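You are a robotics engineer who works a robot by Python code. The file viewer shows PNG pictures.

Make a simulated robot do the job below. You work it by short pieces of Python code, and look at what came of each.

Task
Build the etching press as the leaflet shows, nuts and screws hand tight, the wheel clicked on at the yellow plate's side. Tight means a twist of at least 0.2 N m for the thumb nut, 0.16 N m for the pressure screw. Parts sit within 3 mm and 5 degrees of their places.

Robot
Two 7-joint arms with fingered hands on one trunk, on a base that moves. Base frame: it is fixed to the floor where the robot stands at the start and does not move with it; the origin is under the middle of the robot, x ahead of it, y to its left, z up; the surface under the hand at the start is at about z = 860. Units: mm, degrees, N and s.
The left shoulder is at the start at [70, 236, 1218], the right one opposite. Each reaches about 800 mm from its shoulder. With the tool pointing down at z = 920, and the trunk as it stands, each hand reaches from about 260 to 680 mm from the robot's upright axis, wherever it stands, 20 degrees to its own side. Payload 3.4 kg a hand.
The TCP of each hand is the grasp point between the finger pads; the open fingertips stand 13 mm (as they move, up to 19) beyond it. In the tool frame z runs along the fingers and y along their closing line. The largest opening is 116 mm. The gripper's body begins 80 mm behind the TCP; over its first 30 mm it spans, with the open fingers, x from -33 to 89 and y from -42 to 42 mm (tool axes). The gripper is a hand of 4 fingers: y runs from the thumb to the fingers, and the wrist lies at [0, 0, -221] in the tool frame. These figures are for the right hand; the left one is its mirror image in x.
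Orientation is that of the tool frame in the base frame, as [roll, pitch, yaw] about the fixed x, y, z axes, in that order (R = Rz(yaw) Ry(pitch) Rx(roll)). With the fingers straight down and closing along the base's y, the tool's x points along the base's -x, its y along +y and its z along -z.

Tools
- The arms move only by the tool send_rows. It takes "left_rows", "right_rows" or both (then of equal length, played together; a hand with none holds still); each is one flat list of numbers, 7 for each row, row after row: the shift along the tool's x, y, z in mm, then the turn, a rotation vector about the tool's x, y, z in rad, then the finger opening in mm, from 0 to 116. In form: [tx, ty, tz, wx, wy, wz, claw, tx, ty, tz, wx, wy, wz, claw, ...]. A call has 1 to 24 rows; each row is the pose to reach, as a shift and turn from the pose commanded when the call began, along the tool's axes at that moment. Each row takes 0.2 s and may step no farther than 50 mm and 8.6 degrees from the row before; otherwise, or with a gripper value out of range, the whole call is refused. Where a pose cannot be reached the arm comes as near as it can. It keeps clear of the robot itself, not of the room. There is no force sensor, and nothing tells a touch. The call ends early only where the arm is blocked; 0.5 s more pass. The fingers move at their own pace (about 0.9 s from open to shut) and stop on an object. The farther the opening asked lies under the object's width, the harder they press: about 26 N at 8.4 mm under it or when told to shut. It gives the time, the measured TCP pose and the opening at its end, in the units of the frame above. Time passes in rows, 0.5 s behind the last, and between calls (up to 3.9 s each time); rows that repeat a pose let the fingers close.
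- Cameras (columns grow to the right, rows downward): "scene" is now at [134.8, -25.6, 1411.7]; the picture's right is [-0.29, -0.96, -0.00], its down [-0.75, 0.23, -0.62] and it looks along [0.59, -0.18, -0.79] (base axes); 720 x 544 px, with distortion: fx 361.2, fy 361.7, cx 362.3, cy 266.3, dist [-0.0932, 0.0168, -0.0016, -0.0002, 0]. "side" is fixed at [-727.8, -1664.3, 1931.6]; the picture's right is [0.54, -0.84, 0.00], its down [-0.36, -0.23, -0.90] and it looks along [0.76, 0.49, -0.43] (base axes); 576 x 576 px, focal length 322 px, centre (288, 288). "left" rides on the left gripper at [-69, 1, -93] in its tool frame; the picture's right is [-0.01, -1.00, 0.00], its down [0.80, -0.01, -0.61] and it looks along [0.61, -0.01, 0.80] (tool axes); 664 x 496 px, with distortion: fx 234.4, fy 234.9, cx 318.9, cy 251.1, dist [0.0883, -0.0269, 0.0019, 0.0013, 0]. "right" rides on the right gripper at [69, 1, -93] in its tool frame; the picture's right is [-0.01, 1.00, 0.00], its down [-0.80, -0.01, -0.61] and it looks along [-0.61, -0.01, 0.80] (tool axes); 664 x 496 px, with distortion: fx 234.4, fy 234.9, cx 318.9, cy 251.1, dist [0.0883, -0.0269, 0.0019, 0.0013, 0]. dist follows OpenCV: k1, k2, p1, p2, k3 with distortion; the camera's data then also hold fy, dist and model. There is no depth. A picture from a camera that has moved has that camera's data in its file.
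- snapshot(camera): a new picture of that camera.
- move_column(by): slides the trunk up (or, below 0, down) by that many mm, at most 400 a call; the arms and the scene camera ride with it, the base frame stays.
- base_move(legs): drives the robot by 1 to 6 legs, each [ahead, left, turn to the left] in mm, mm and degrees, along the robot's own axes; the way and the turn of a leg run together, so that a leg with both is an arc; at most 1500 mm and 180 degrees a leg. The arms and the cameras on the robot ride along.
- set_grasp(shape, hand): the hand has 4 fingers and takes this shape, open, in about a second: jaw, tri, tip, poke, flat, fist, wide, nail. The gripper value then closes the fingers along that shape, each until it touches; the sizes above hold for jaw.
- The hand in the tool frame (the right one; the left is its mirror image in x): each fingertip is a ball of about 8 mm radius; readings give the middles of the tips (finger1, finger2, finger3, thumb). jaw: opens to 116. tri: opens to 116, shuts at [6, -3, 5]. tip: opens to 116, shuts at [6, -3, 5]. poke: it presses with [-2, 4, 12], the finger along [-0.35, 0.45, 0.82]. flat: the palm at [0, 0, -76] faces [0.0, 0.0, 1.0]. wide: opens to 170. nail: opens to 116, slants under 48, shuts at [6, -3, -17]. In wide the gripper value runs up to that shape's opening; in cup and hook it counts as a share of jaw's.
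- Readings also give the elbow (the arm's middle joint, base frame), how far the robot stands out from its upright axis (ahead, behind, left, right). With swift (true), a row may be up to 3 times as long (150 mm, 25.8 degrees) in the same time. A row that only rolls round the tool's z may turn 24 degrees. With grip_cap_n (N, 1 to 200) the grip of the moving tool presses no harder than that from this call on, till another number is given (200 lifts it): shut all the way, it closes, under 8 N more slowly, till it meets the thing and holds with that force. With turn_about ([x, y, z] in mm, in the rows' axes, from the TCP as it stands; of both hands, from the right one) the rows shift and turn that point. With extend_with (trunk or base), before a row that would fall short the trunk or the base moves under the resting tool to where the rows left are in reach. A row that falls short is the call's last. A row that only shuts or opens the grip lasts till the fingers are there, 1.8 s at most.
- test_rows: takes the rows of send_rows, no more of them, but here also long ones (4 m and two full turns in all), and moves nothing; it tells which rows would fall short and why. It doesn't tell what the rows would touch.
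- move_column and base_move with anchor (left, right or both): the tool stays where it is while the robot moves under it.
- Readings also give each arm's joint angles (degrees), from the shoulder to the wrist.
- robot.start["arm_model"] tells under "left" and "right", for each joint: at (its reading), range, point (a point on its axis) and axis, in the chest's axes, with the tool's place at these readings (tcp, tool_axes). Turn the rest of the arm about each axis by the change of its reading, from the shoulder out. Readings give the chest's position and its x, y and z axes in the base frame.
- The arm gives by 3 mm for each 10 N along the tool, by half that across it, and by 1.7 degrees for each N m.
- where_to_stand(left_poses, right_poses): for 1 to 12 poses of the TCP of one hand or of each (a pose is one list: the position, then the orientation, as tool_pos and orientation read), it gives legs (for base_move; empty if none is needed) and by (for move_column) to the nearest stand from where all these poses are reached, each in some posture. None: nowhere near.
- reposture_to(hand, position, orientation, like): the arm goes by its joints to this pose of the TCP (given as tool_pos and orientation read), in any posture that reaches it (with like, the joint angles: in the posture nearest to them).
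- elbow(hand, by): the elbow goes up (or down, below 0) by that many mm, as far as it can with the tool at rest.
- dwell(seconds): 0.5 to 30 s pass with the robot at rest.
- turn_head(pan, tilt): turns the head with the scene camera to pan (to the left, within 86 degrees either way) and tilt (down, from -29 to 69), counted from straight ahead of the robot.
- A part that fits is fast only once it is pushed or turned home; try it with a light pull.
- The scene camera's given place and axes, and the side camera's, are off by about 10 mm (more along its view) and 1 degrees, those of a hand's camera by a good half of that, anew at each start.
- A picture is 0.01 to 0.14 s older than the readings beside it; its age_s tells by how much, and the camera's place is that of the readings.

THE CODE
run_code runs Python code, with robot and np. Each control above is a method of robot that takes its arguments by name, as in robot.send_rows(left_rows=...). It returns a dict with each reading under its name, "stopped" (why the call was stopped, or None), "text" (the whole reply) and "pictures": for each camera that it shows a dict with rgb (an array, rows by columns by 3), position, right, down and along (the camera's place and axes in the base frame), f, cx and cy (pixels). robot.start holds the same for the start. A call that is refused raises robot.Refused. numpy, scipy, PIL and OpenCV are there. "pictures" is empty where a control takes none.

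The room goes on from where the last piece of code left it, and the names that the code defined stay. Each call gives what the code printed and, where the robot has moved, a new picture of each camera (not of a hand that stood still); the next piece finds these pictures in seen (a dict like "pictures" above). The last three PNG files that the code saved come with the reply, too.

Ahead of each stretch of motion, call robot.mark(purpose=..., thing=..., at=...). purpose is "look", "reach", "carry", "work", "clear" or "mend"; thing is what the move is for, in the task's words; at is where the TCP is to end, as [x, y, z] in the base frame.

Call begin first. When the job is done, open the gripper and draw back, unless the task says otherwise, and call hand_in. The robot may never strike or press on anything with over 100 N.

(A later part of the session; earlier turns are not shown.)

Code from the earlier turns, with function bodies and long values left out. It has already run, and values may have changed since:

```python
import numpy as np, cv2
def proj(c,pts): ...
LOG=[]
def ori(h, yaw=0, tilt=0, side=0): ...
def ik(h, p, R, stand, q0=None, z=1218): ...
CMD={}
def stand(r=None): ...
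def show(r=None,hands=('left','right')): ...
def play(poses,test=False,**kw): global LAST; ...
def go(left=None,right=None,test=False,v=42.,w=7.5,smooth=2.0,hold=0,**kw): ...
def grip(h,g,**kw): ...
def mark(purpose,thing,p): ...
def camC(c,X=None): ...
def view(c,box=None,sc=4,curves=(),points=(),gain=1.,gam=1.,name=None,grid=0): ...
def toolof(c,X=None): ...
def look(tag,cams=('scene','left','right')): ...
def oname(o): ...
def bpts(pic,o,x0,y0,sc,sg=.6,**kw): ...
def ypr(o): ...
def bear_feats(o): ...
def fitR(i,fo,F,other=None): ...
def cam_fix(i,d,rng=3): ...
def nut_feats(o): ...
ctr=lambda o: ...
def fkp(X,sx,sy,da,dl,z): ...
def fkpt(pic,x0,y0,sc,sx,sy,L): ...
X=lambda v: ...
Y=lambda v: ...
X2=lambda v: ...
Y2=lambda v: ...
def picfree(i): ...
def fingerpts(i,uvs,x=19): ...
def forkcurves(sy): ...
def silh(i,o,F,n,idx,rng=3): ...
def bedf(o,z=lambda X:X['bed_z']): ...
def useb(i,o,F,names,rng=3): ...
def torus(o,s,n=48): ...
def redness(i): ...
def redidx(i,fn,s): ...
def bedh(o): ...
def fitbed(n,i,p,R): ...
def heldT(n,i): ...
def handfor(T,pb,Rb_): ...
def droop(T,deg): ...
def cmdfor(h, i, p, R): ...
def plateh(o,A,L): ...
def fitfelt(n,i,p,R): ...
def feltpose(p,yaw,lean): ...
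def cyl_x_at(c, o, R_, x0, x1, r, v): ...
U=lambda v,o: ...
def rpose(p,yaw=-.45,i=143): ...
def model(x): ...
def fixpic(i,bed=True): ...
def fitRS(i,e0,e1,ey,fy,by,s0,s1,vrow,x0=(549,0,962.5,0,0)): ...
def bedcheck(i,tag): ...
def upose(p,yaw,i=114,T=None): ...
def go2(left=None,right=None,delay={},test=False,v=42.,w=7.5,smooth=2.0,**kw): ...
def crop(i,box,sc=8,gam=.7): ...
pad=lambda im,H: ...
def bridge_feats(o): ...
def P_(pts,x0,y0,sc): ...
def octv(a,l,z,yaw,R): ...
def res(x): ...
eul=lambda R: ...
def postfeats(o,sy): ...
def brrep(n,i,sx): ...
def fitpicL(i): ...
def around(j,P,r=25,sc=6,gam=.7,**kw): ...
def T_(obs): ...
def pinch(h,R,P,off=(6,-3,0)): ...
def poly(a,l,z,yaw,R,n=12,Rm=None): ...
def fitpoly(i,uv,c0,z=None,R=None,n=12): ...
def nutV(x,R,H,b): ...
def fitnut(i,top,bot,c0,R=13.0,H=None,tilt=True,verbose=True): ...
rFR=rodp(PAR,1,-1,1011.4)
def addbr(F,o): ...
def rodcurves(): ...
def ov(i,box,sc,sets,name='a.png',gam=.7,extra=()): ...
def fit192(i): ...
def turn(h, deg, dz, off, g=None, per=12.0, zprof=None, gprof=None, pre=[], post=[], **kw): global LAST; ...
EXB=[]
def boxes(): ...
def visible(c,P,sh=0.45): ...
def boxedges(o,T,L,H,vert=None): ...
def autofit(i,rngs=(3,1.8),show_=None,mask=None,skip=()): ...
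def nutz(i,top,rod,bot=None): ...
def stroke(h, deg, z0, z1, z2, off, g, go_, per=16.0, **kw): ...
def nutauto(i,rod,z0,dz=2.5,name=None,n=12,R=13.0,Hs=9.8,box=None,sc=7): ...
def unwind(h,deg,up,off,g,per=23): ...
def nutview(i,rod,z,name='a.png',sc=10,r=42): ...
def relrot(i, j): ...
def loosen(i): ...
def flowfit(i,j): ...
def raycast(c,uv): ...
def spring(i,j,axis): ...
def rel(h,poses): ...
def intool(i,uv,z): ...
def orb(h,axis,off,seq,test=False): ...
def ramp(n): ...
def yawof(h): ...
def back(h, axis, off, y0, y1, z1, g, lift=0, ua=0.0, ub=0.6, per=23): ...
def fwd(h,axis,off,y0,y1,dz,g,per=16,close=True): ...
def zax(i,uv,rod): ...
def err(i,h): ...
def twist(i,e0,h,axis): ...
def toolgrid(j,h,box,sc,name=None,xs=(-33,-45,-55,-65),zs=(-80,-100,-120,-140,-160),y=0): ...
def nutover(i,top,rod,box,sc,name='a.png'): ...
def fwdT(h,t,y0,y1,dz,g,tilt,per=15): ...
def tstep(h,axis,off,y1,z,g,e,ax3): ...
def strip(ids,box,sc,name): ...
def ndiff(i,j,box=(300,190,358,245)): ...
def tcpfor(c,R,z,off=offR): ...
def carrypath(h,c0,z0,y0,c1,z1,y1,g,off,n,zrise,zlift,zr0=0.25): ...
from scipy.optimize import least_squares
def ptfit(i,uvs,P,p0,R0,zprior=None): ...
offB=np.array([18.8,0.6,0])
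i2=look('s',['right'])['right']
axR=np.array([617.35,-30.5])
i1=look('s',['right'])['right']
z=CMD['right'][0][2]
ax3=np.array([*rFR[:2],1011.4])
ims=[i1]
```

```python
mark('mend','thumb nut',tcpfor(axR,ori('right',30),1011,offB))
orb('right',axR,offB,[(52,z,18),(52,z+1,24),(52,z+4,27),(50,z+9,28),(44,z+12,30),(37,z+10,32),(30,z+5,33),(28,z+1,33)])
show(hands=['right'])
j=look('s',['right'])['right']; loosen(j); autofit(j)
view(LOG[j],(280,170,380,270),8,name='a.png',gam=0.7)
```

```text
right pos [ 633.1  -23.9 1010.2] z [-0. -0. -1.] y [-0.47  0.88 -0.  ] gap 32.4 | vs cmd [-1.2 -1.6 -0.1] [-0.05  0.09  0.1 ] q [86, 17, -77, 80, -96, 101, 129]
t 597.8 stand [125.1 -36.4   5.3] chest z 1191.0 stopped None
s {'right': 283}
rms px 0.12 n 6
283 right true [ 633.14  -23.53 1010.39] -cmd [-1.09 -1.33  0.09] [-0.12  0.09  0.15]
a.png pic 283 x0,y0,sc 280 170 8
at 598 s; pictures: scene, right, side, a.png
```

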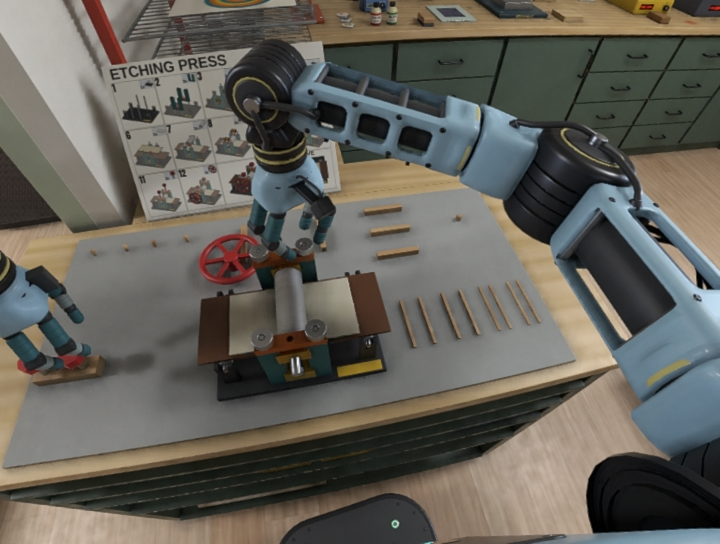

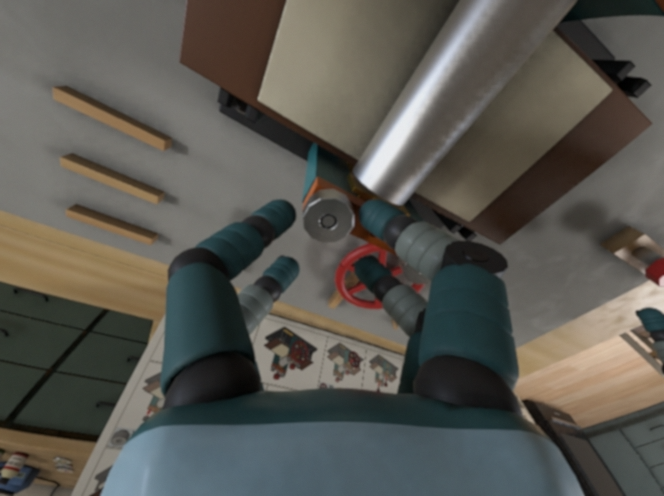

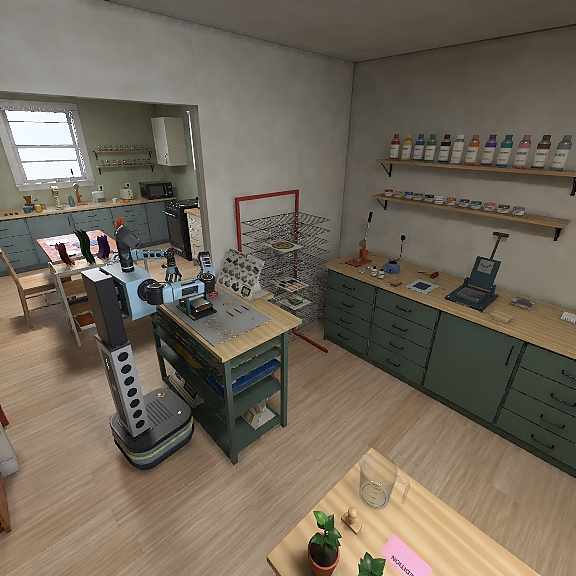

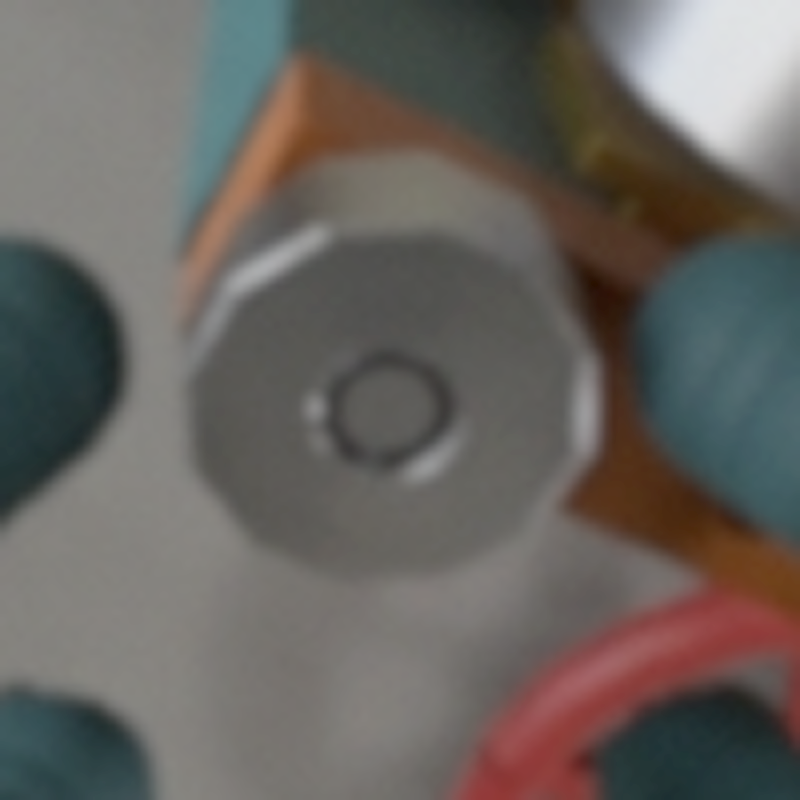

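```python
uvj=np.array([280+389/8,170+409/8]); print(intool(j,uvj,-1.1))
Rr=CMD['right'][1]; z=CMD['right'][0][2]
axR=axR+(Rr@np.array([-0.8,0.0,0]))[:2]; print(axR)
eO=err(j,'right')
mark('work','thumb nut',tcpfor(axR,ori('right',20),1010.3,offB))
orb('right',axR,offB,[(28,z,24),(28,z,10),(28,z,0),(28,z,0),(28,z,0),(28,z,0),(25,z,0),(21,z,0)])
yy=21
i=look('s',['right'])['right']; loosen(i); autofit(i); show(hands=['right']); print(twist(i,eO,'right',ax3))
ims5=[j,i]
strip(ims5,(295,185,365,255),7,'a.png')
```

```text
[17.9   0.75 -1.06]
[618.06 -30.12]
s {'right': 284}
rms px 0.149 n 6
284 right true [ 634.56  -25.42 1010.04] -cmd [-1.26 -1.47 -0.26] [-0.08  0.26  0.32]
right pos [ 635.1  -26.  1010.7] z [-0. -0. -1.] y [-0.36  0.93  0.  ] gap 22.0 | vs cmd [-0.8 -2.1  0.4] [-0.07  0.19  0.2 ] q [86, 17, -77, 79, -96, 101, 136]
t 600.4 stand [125.  -36.4   5.3] chest z 1191.1 stopped None
(np.float64(0.08783156213359107), np.float64(0.097096436143702), array([-1.2, -1. ]))
at 600 s; pictures: scene, right, side, a.png
```

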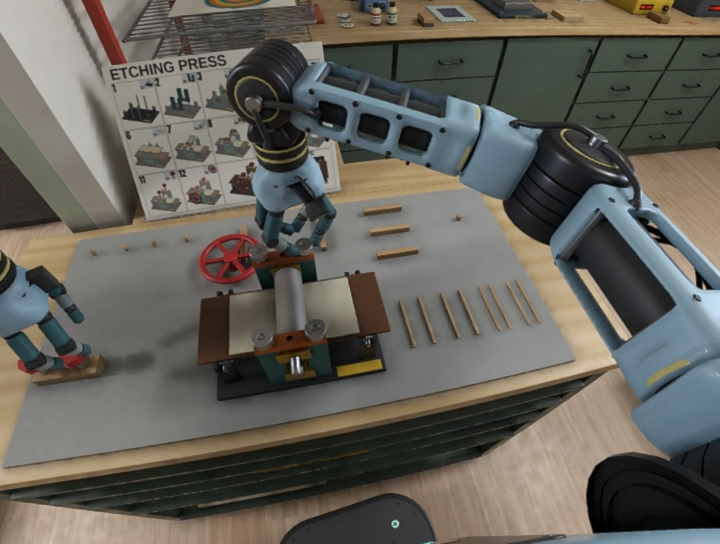

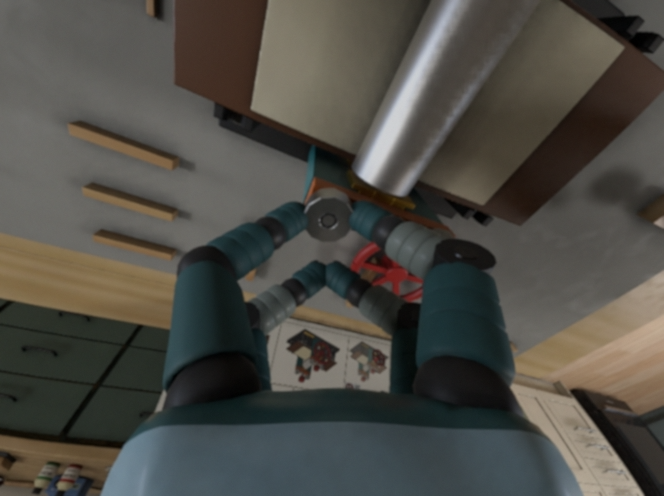

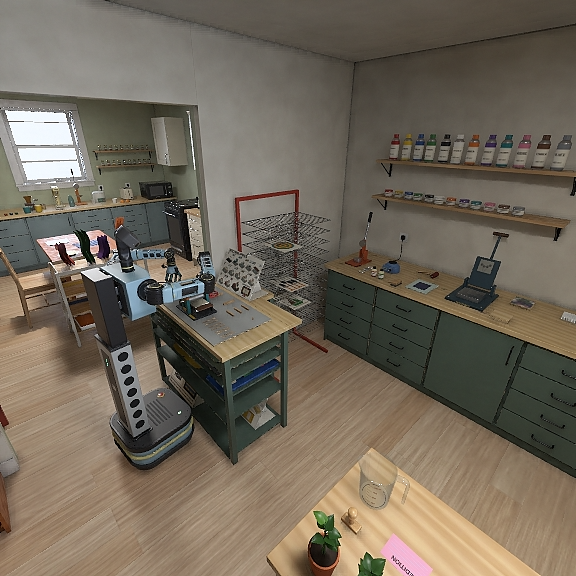

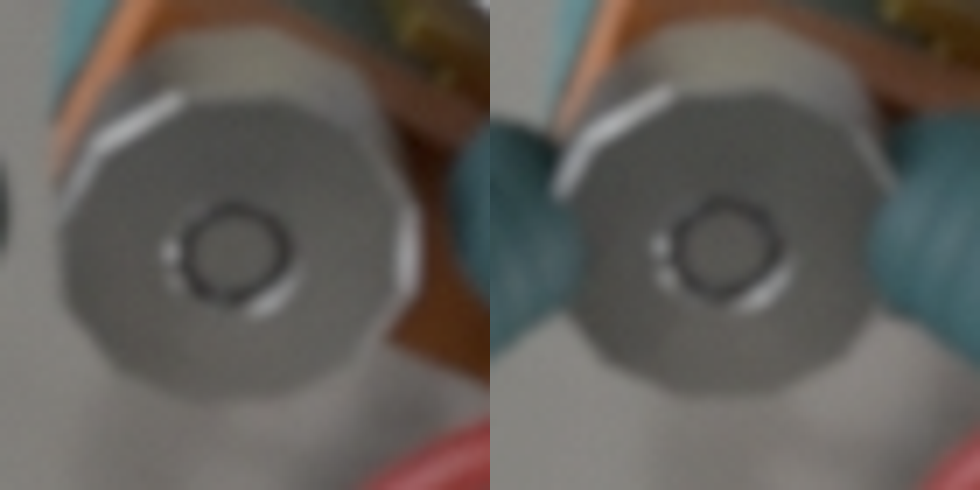

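```python
for k in range(3):
    yy-=7
    i,t=tstep('right',axR,offB,yy,z,0,eO,ax3); ims5.append(i)
    if min(t[0],t[1])>0.24 or np.linalg.norm(t[2])>12: break
show(hands=['right'])
strip(ims5[1:],(295,185,365,255),6,'a.png')
```

```text
s {'right': 285}
rms px 0.491 n 6
285 right true [ 635.08  -27.65 1011.11] -cmd [-1.36 -1.49  0.81] [-0.19  0.36  0.26]
yaw 14 twist 0.05 0.06 [-1.8 -1.1]
s {'right': 286}
rms px 0.3 n 6
286 right true [ 635.39  -29.84 1010.94] -cmd [-1.4  -1.42  0.64] [0.   0.15 0.23]
yaw 7 twist 0.04 0.05 [-2.1 -0.6]
s {'right': 287}
rms px 0.239 n 6
287 right true [ 635.45  -31.98 1010.83] -cmd [-1.4  -1.25  0.53] [-0.05  0.08  0.51]
yaw 0 twist 0.22 0.21 [-2.1  0.5]
right pos [ 636.5  -31.  1009.1] z [-0.  0. -1.] y [-0.01  1.    0.  ] gap 22.3 | vs cmd [-0.3 -0.3 -1.2] [0.1 0.1 0.4] q [85, 18, -76, 80, -97, 101, 156]
t 602.6 stand [125.1 -36.4   5.3] chest z 1191.0 stopped None
at 603 s; pictures: scene, right, side, a.png
```

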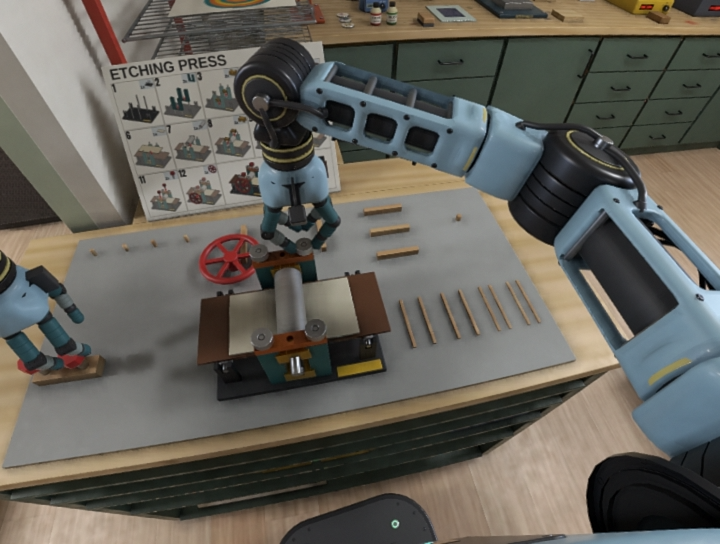

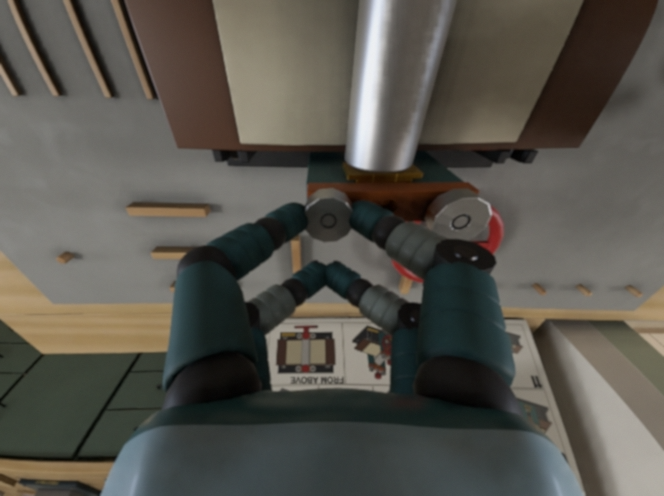

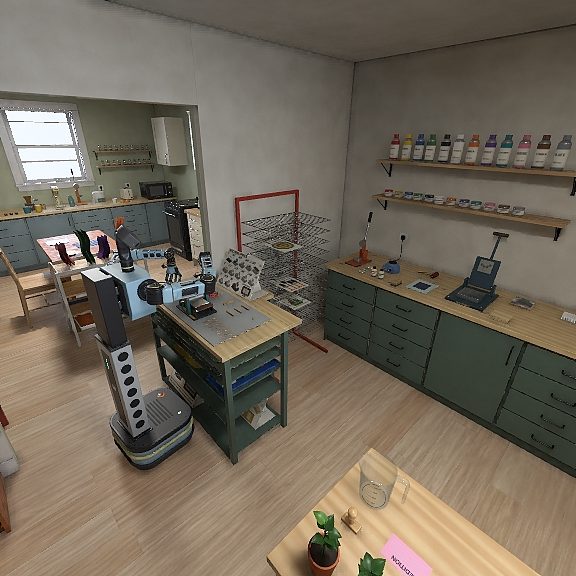

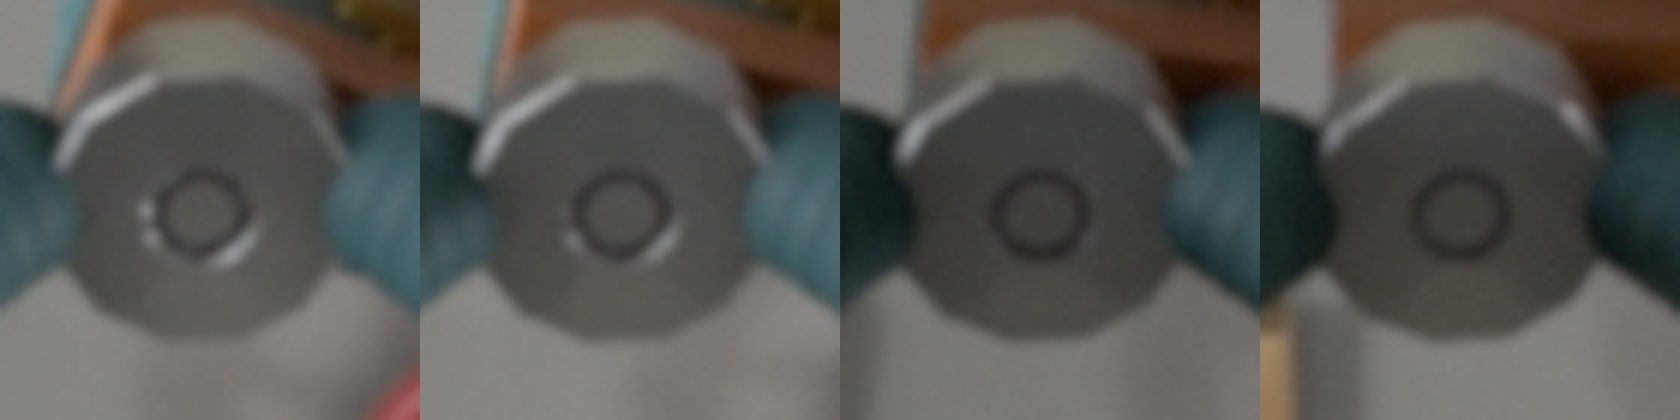

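```python
for k in range(2):
    yy-=6
    i,t=tstep('right',axR,offB,yy,z,0,eO,ax3); ims5.append(i)
    if min(t[0],t[1])>0.3 or np.linalg.norm(t[2])>12: break
show(hands=['right'])
strip(ims5[-3:],(295,185,365,255),6,'a.png')
```

```text
s {'right': 288}
rms px 0.248 n 6
288 right true [ 635.24  -33.77 1011.11] -cmd [-1.45 -1.08  0.81] [-0.11  0.15  0.71]
yaw -6 twist 0.35 0.33 [-2.4  1.7]
right pos [ 636.2  -32.7 1009.6] z [-0. -0. -1.] y [ 0.09  1.   -0.  ] gap 21.8 | vs cmd [-0.5  0.  -0.7] [-0.09  0.11  0.7 ] q [85, 18, -76, 80, -97, 101, 162]
t 603.3 stand [125.1 -36.4   5.3] chest z 1191.1 stopped None
at 603 s; pictures: scene, right, side, a.png
```

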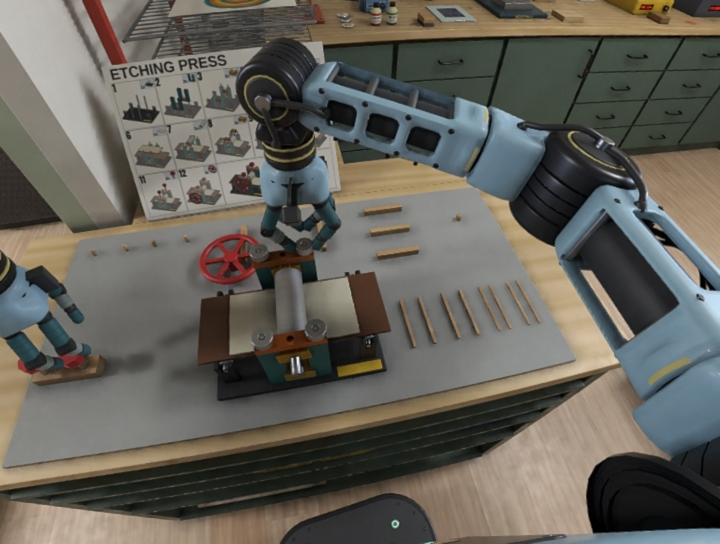

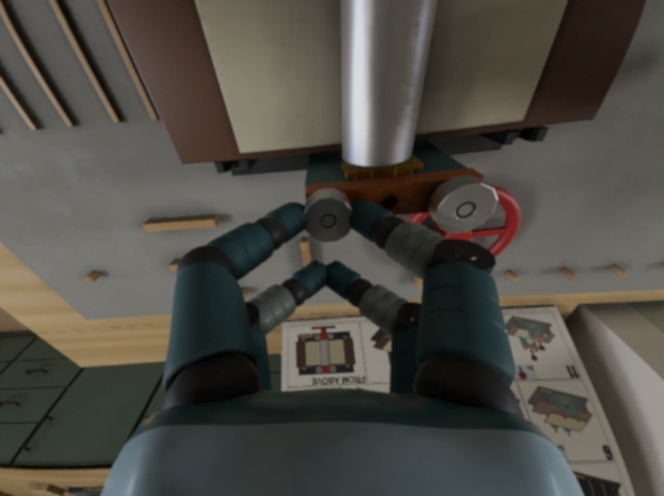

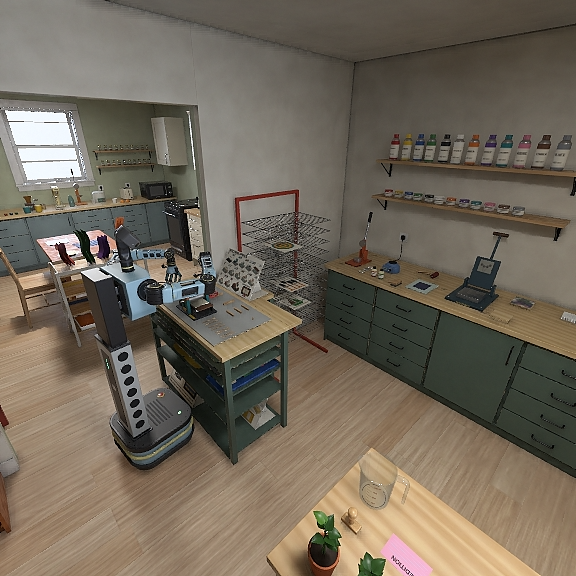

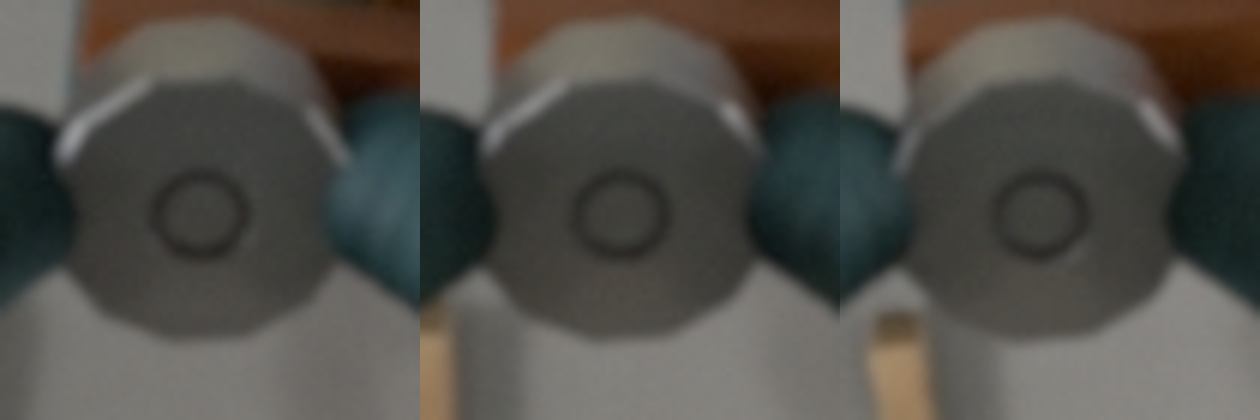

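```python
mark('clear','thumb nut',CMD['right'][0])
grip('right',35)
j=look('s',['right'])['right']; loosen(j); autofit(j); show(hands=['right'])
spring(i,j,ax3)
print(twist(i,err(j,'right'),'right',ax3))
EXB.append(((rFR[0],rFR[1],1004.4),(13,13,7.2)))
jF=j
view(LOG[j],(280,130,520,270),5,name='a.png',gam=0.7)
view(LOG[218],(220,100,440,320),4,name='b.png',gam=0.8)
```

```text
s {'right': 289}
rms px 0.285 n 6
289 right true [ 635.93  -34.14 1011.6 ] -cmd [-0.76 -1.45  1.3 ] [-0.14  0.13  0.03]
right pos [ 635.5  -33.5 1012.4] z [-0. -0. -1.] y [ 0.1   0.99 -0.  ] gap 35.3 | vs cmd [-1.2 -0.8  2.1] [-0.09  0.11  0.  ] q [85, 18, -76, 80, -97, 101, 162]
t 604.8 stand [125.1 -36.4   5.3] chest z 1192.1 stopped None
spring back [ 0.8  -0.36  0.12 -0.05  0.   -0.69] sd [0.02 0.02 0.03 0.01 0.01 0.01] n 102 | F [-5.3  2.4 -0.4] Mz at TCP 0.405, twist about the axis 0.439
(np.float64(0.43996963892378027), np.float64(0.40385231248379927), array([-4.6,  2.5]))
a.png pic 289 x0,y0,sc 280 130 5
b.png pic 218 x0,y0,sc 220 100 4
at 605 s; pictures: scene, right, side, a.png, b.png
```

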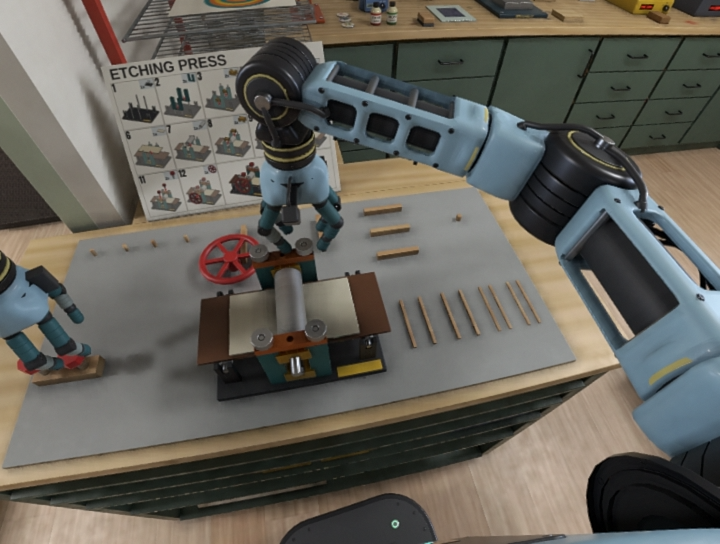

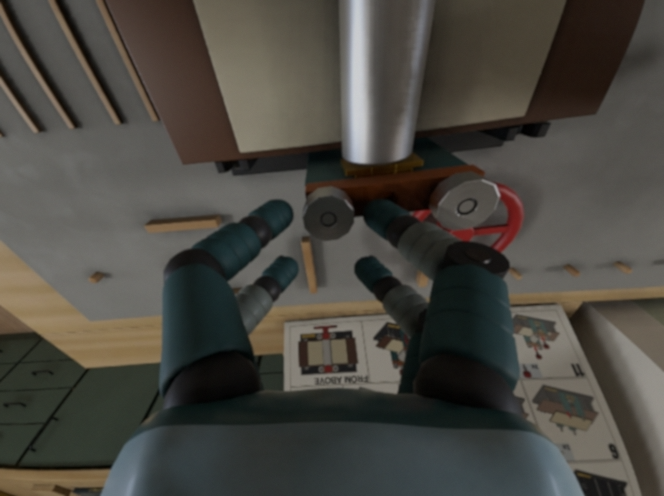

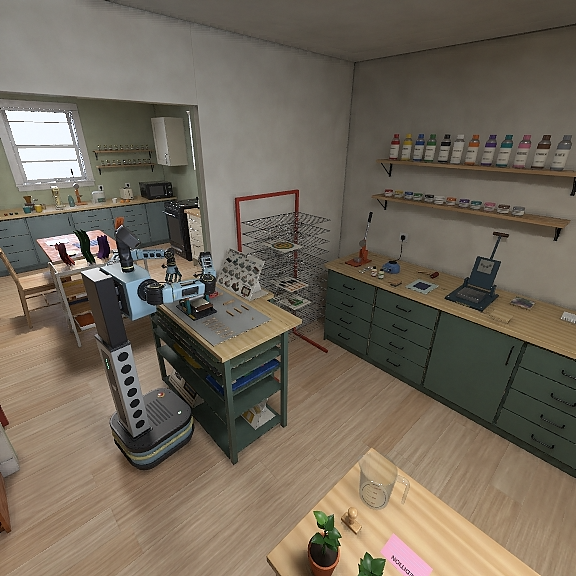

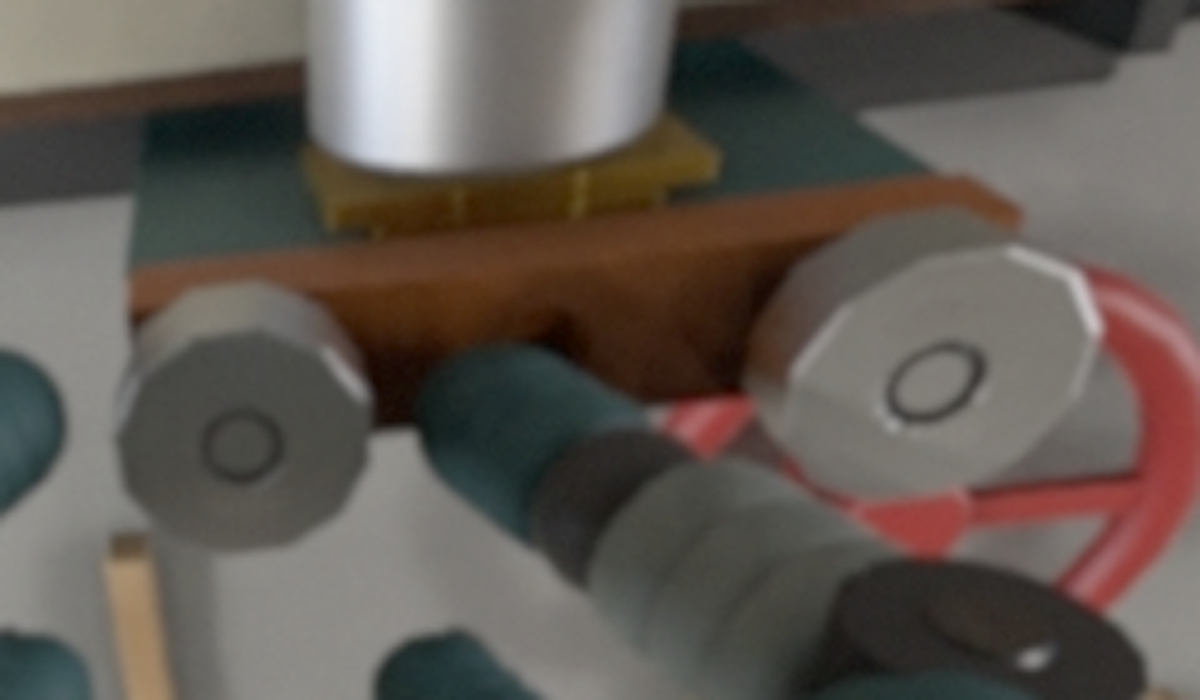

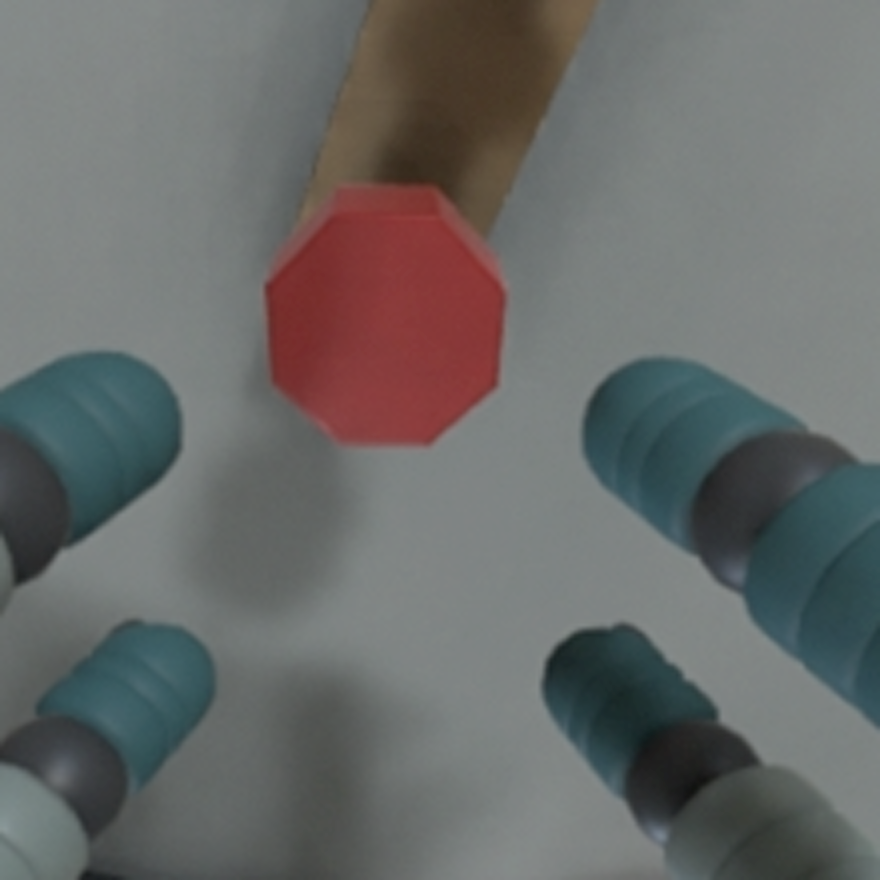

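```python
iL=look('s',['left'])['left']
view(LOG[iL],(270,130,370,230),8,name='a.png',gam=0.8)
print(toolof(LOG[iL])[0], CMD['left'][0], yawof('left'))
p0,R0,_=CMD['right']
RO=ori('right',90,25); pO=np.array([550,-148,1052.])
pathR=[(p0+[0,0,30],R0,40),(np.array([605,-95,1055.]),ori('right',35,8),70),(pO,RO,100)]
r=go(right=pathR,test=True,w=15,swift=True)
print(ik('right',pO,RO,stand(),None,1192))
```

```text
s {'left': 290}
a.png pic 290 x0,y0,sc 270 130 8
[557.31 314.96 960.52] [557.73 313.25 959.26] -67.49999999999997
every row is in reach
right fingertips at the last pose, as now bent (base frame): [[468.0, -286.0, 1040.0], [478.0, -253.0, 1056.0], [526.0, -265.0, 1056.0], [518.0, -299.0, 1040.0]]
(array([ 52.73,  53.49, -35.67, 121.32, -85.73,  97.53,  64.71]), np.float64(0.0003438067359320059))
at 605 s; pictures: scene, side, a.png
```

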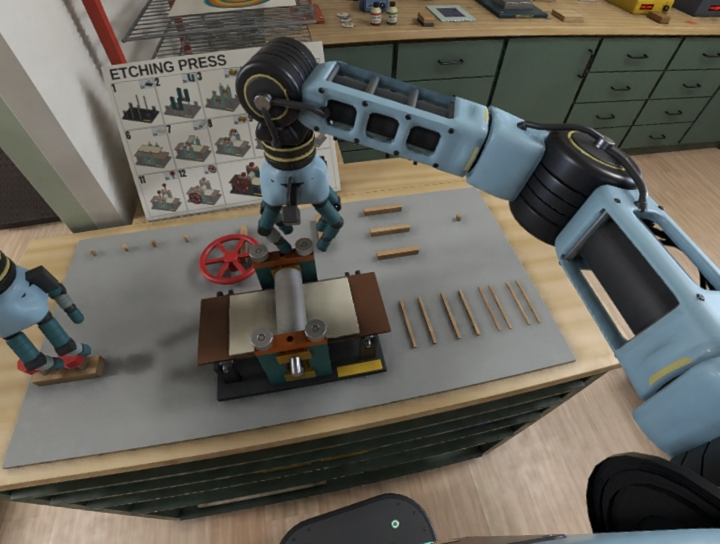

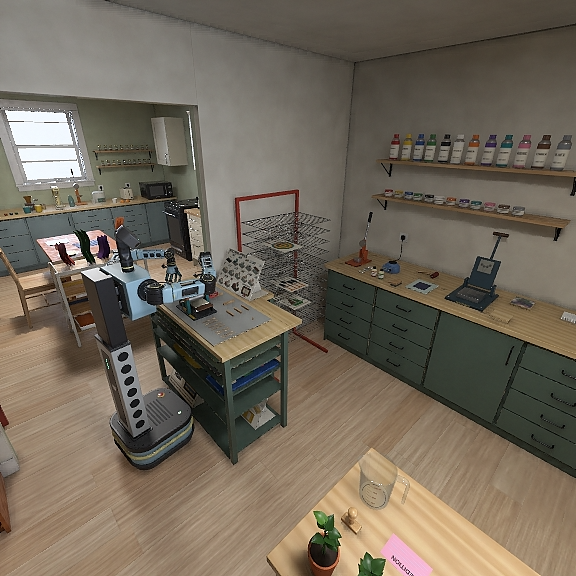

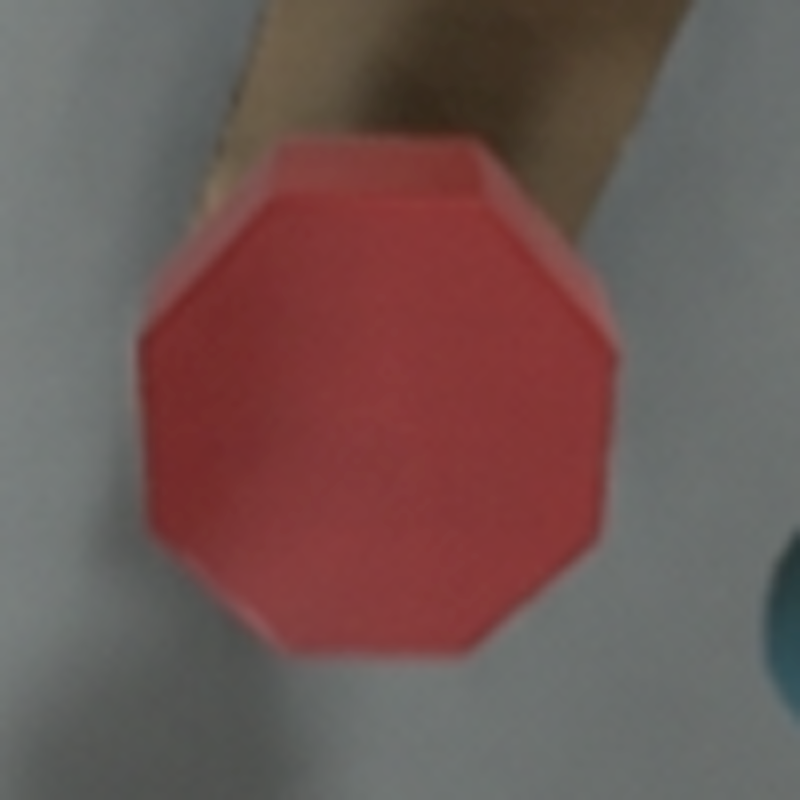

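```python
from scipy.spatial import ConvexHull
from scipy.ndimage import map_coordinates, gaussian_filter
from scipy.spatial.transform import Rotation as Rot
KR,KH=16.8,13.9
def knobverts(x,R=None,H=None):
    R=R or KR; H=H or KH
    a=np.radians(x[3]+22.5+45*np.arange(8))
    V=np.array([[R*np.cos(t),R*np.sin(t),z] for z in (0,H) for t in a])
    Q=Rot.from_rotvec(np.radians([x[4],x[5],0])).as_matrix()
    return V@Q.T+np.array(x[:3]),Q
def projT(i,X):
    c=camC(LOG[i]); p,R=toolof(LOG[i]); return np.atleast_2d(proj(c,p+np.atleast_2d(X)@R.T))
def fitknob(i,x0,rng=(5,2.5,1.5),free=(0,1,2,3,4,5),name=None,excl=True,verbose=True):
    im=LOG[i]['rgb'].astype(float); red=(im[...,0]-0.5*(im[...,1]+im[...,2]))/(im.sum(2)+30)*3
    teal=(im[...,2]-im[...,0])/(im.sum(2)+30)*3
    x=np.array(x0,float)
    for r in rng:
        V,_=knobverts(x); uv=projT(i,V)[:,:2]; hull=ConvexHull(uv).vertices; cen=uv.mean(0)
        S=[]
        for a,b in zip(hull,np.roll(hull,-1)):
            L=np.linalg.norm(uv[b]-uv[a])
            if L<5: continue
            n=np.array([uv[b][1]-uv[a][1],uv[a][0]-uv[b][0]])/L
            if n@(uv[a]-cen)<0: n=-n
            for u in np.linspace(0.2,0.8,max(2,int(L/3))):
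                q=projT(i,V[a]*(1-u)+V[b]*u)[0,:2]
                s=np.arange(-r-2,r+2.01,0.25); P=q+s[:,None]*n
                v=map_coordinates(red,[P[:,1],P[:,0]],order=1)
                if excl and map_coordinates(teal,[P[-1:,1],P[-1:,0]],order=1)[0]>0.2: continue
                hi,lo=v[:4].mean(),v[-4:].mean()
                if hi-lo<0.15: continue
                m=(hi+lo)/2; k=np.where((v[:-1]>=m)&(v[1:]<m))[0]
                if len(k)!=1: continue
                k=k[0]; s0=s[k]+0.25*(v[k]-m)/(v[k]-v[k+1]); S.append((a,b,u,q+s0*n,n))
        def f(y):
            xx=x.copy(); xx[list(free)]=y; V,_=knobverts(xx)
            Pm=projT(i,np.array([V[a]*(1-u)+V[b]*u for a,b,u,_,_ in S]))[:,:2]
            return np.array([(pm-q)@n for pm,(a,b,u,q,n) in zip(Pm,S)])
        s=least_squares(f,x[list(free)],loss='soft_l1',f_scale=0.3); x[list(free)]=s.x
    sd=np.sqrt(np.diag(np.linalg.pinv(s.jac.T@s.jac)))*max(0.15,np.sqrt(np.mean(s.fun**2)))
    if verbose: print('knob',np.round(x,2),'sd',np.round(sd,2),'rms',np.round(np.sqrt(np.mean(s.fun**2)),2),'n',len(S))
    if name:
        import PIL.Image as I, PIL.ImageDraw as D
        V,_=knobverts(x); uv=projT(i,V)[:,:2]; c0=uv.mean(0).astype(int); b=(c0[0]-60,c0[1]-65,c0[0]+60,c0[1]+55); sc=7
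        a=(255*(LOG[i]['rgb'][b[1]:b[3],b[0]:b[2]]/255.)**0.75).astype(np.uint8); J=I.fromarray(a).resize((120*sc,120*sc),I.BICUBIC); d=D.Draw(J)
        for q in uv: X=(q-b[:2]+0.5)*sc; d.ellipse([X[0]-3,X[1]-3,X[0]+3,X[1]+3],outline=(255,255,0))
        for _,_,_,q,_ in S: X=(q-b[:2]+0.5)*sc; d.ellipse([X[0]-1.5,X[1]-1.5,X[0]+1.5,X[1]+1.5],fill=(0,255,255))
        J.save(name)
    return x
print(intool(iL,np.array([270+378/8,130+440/8]),33))
xk=fitknob(iL,[-19,0.5,33,0,0,0],free=(0,1,2,3),name='a.png')
xk2=fitknob(iL,xk)
```

```text
[-17.07  -1.05  32.98]
knob [-16.61  -0.66  33.48   0.59   0.     0.  ] sd [0.16 0.06 0.33 0.97] rms 0.44 n 60
knob [-18.03  -0.62  33.06  -0.37   2.03  11.33] sd [0.6  0.12 0.77 1.61 1.38 2.39] rms 0.7 n 60
at 605 s; pictures: a.png
```

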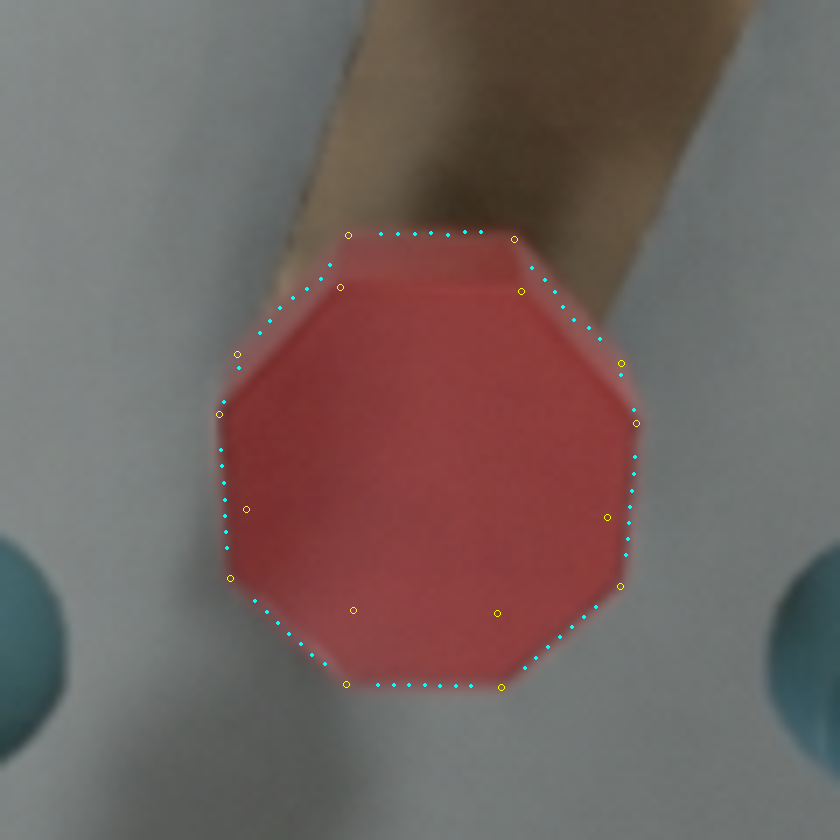

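```python
pL,RL,_=CMD['left']
pg=pL+RL@np.array([2.3,-0.65,35.7]); print(pg)
mark('reach','pressure screw',pg)
go2(left=[(pg+[0,0,16],RL,44,8),(pg,RL,44,5)],right=pathR,w=15,swift=True)
show()
ids=look('s',['left','right']); iL=ids['left']; iR=ids['right']
xk=fitknob(iL,[-19,0,-2.3,0,0,0],free=(0,1,2,3),name='a.png')
```

```text
[559.21 311.38 923.56]
left pos [559.  312.7 925.6] z [ 0. -0. -1.] y [-0.93 -0.38 -0.  ] gap 43.4 | vs cmd [-0.2  1.4  2. ] [-0.02 -0.22 -0.1 ] q [84, 65, -92, 104, -94, 84, 56]
right pos [ 549.7 -150.7 1051.4] z [-0.    0.43 -0.91] y [-1.  0.  0.] gap 100.6 | vs cmd [-0.3 -2.7 -0.6] [ 0.2   0.09 -0.16] q [72, 64, -59, 121, -77, 84, 62]
t 607.9 stand [125.1 -36.4   5.3] chest z 1196.7 stopped None
s {'left': 291, 'right': 292}
knob [-19.94  -0.36  -3.    -0.43   0.     0.  ] sd [0.08 0.04 0.14 0.62] rms 0.39 n 81
at 608 s; pictures: scene, right, left, side, a.png
```

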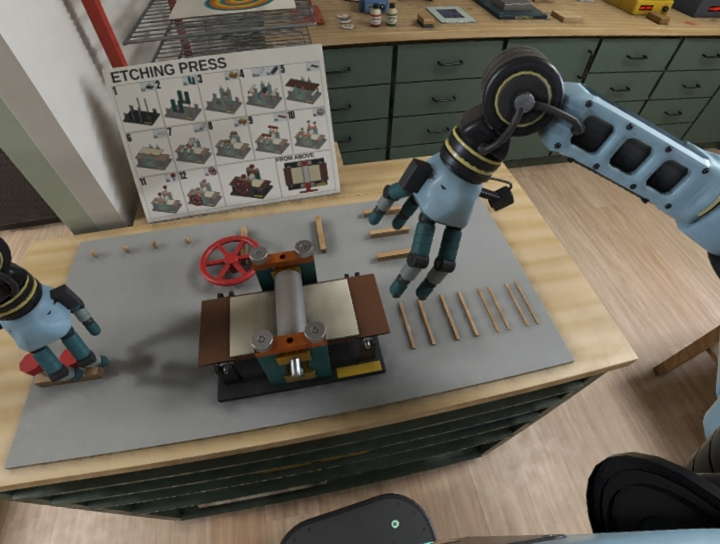

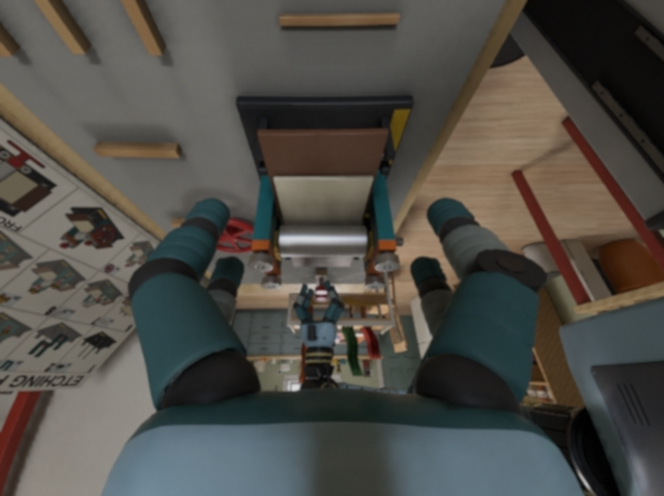

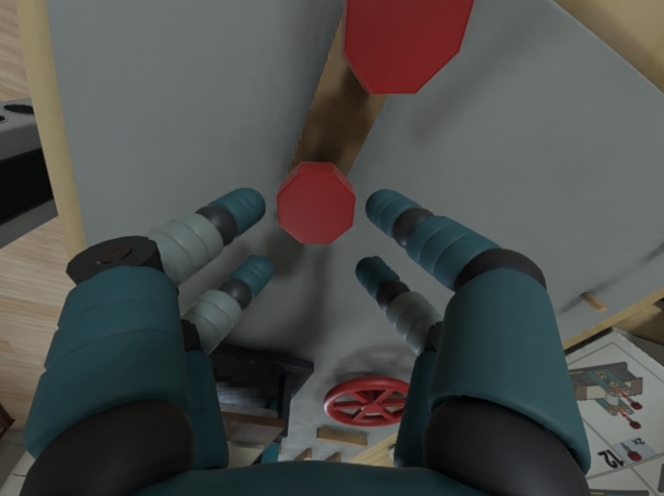

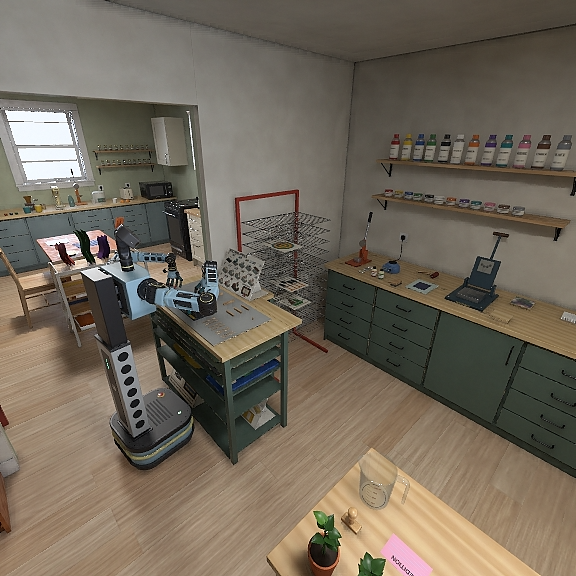

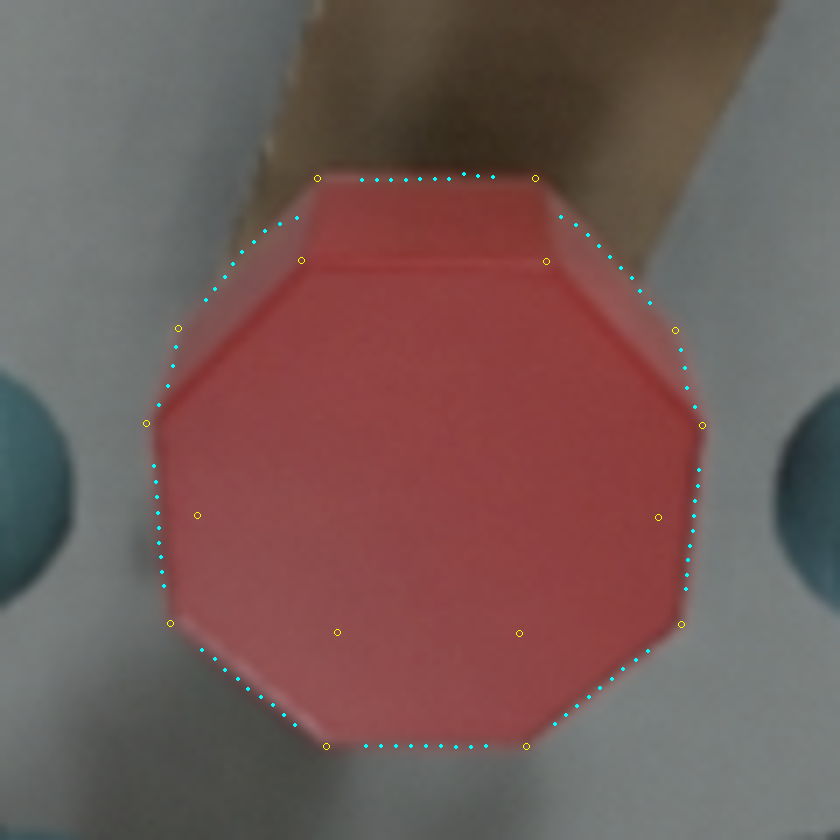

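```python
pL,RL,_=CMD['left']
pg=pL+RL@np.array([-0.6,-0.3,0])
play({'left':[(pg,RL,38),(pg,RL,28),(pg,RL,20),(pg,RL,20),(pg,RL,20)]})
iL=look('s',['left'])['left']; show(hands=['left'])
xk=fitknob(iL,[-19.3,0,-2.8,0,0,0],free=(0,1,2,3),name='a.png')
offL=np.array([-19.2,0,0])
HF=np.array([617.1,0.2]); HN=np.array([481.35,1.15])
for y in (345,350,355,360):
    R_=ori('left',y); print(y, ik('left',tcpfor(HF,R_,1040,offL),R_,stand(),None,1195), ik('left',tcpfor(HN,R_,1040,offL),R_,stand(),None,1195)[0][-1])
```

```text
s {'left': 293}
left pos [557.6 313.4 924.5] z [ 0. -0. -1.] y [-0.93 -0.38 -0.  ] gap 28.8 | vs cmd [-1.6  1.4  0.9] [-0.02 -0.22 -0.1 ] q [84, 65, -92, 104, -94, 83, 56]
t 609.5 stand [125.1 -36.4   5.3] chest z 1196.7 stopped None
knob [-19.7   -0.95  -3.63   1.81   0.     0.  ] sd [0.08 0.05 0.14 0.68] rms 0.37 n 59
345 (array([ 92.16,   6.39, -80.75,  69.47, -91.22,  99.75, 132.86]), np.float64(0.00031006204041851023)) 159.08170504260283
350 (array([ 92.1 ,   6.65, -80.67,  69.62, -91.27,  99.81, 137.74]), np.float64(0.0003227829966930241)) 163.91730736757165
355 (array([ 92.04,   6.92, -80.6 ,  69.81, -91.33,  99.86, 142.65]), np.float64(0.0003362124013269015)) 168.77577434486852
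360 (array([ 91.97,   7.22, -80.51,  70.06, -91.39,  99.93, 147.59]), np.float64(0.0003503415570207859)) 171.49999999999997
at 610 s; pictures: scene, left, side, a.png
```

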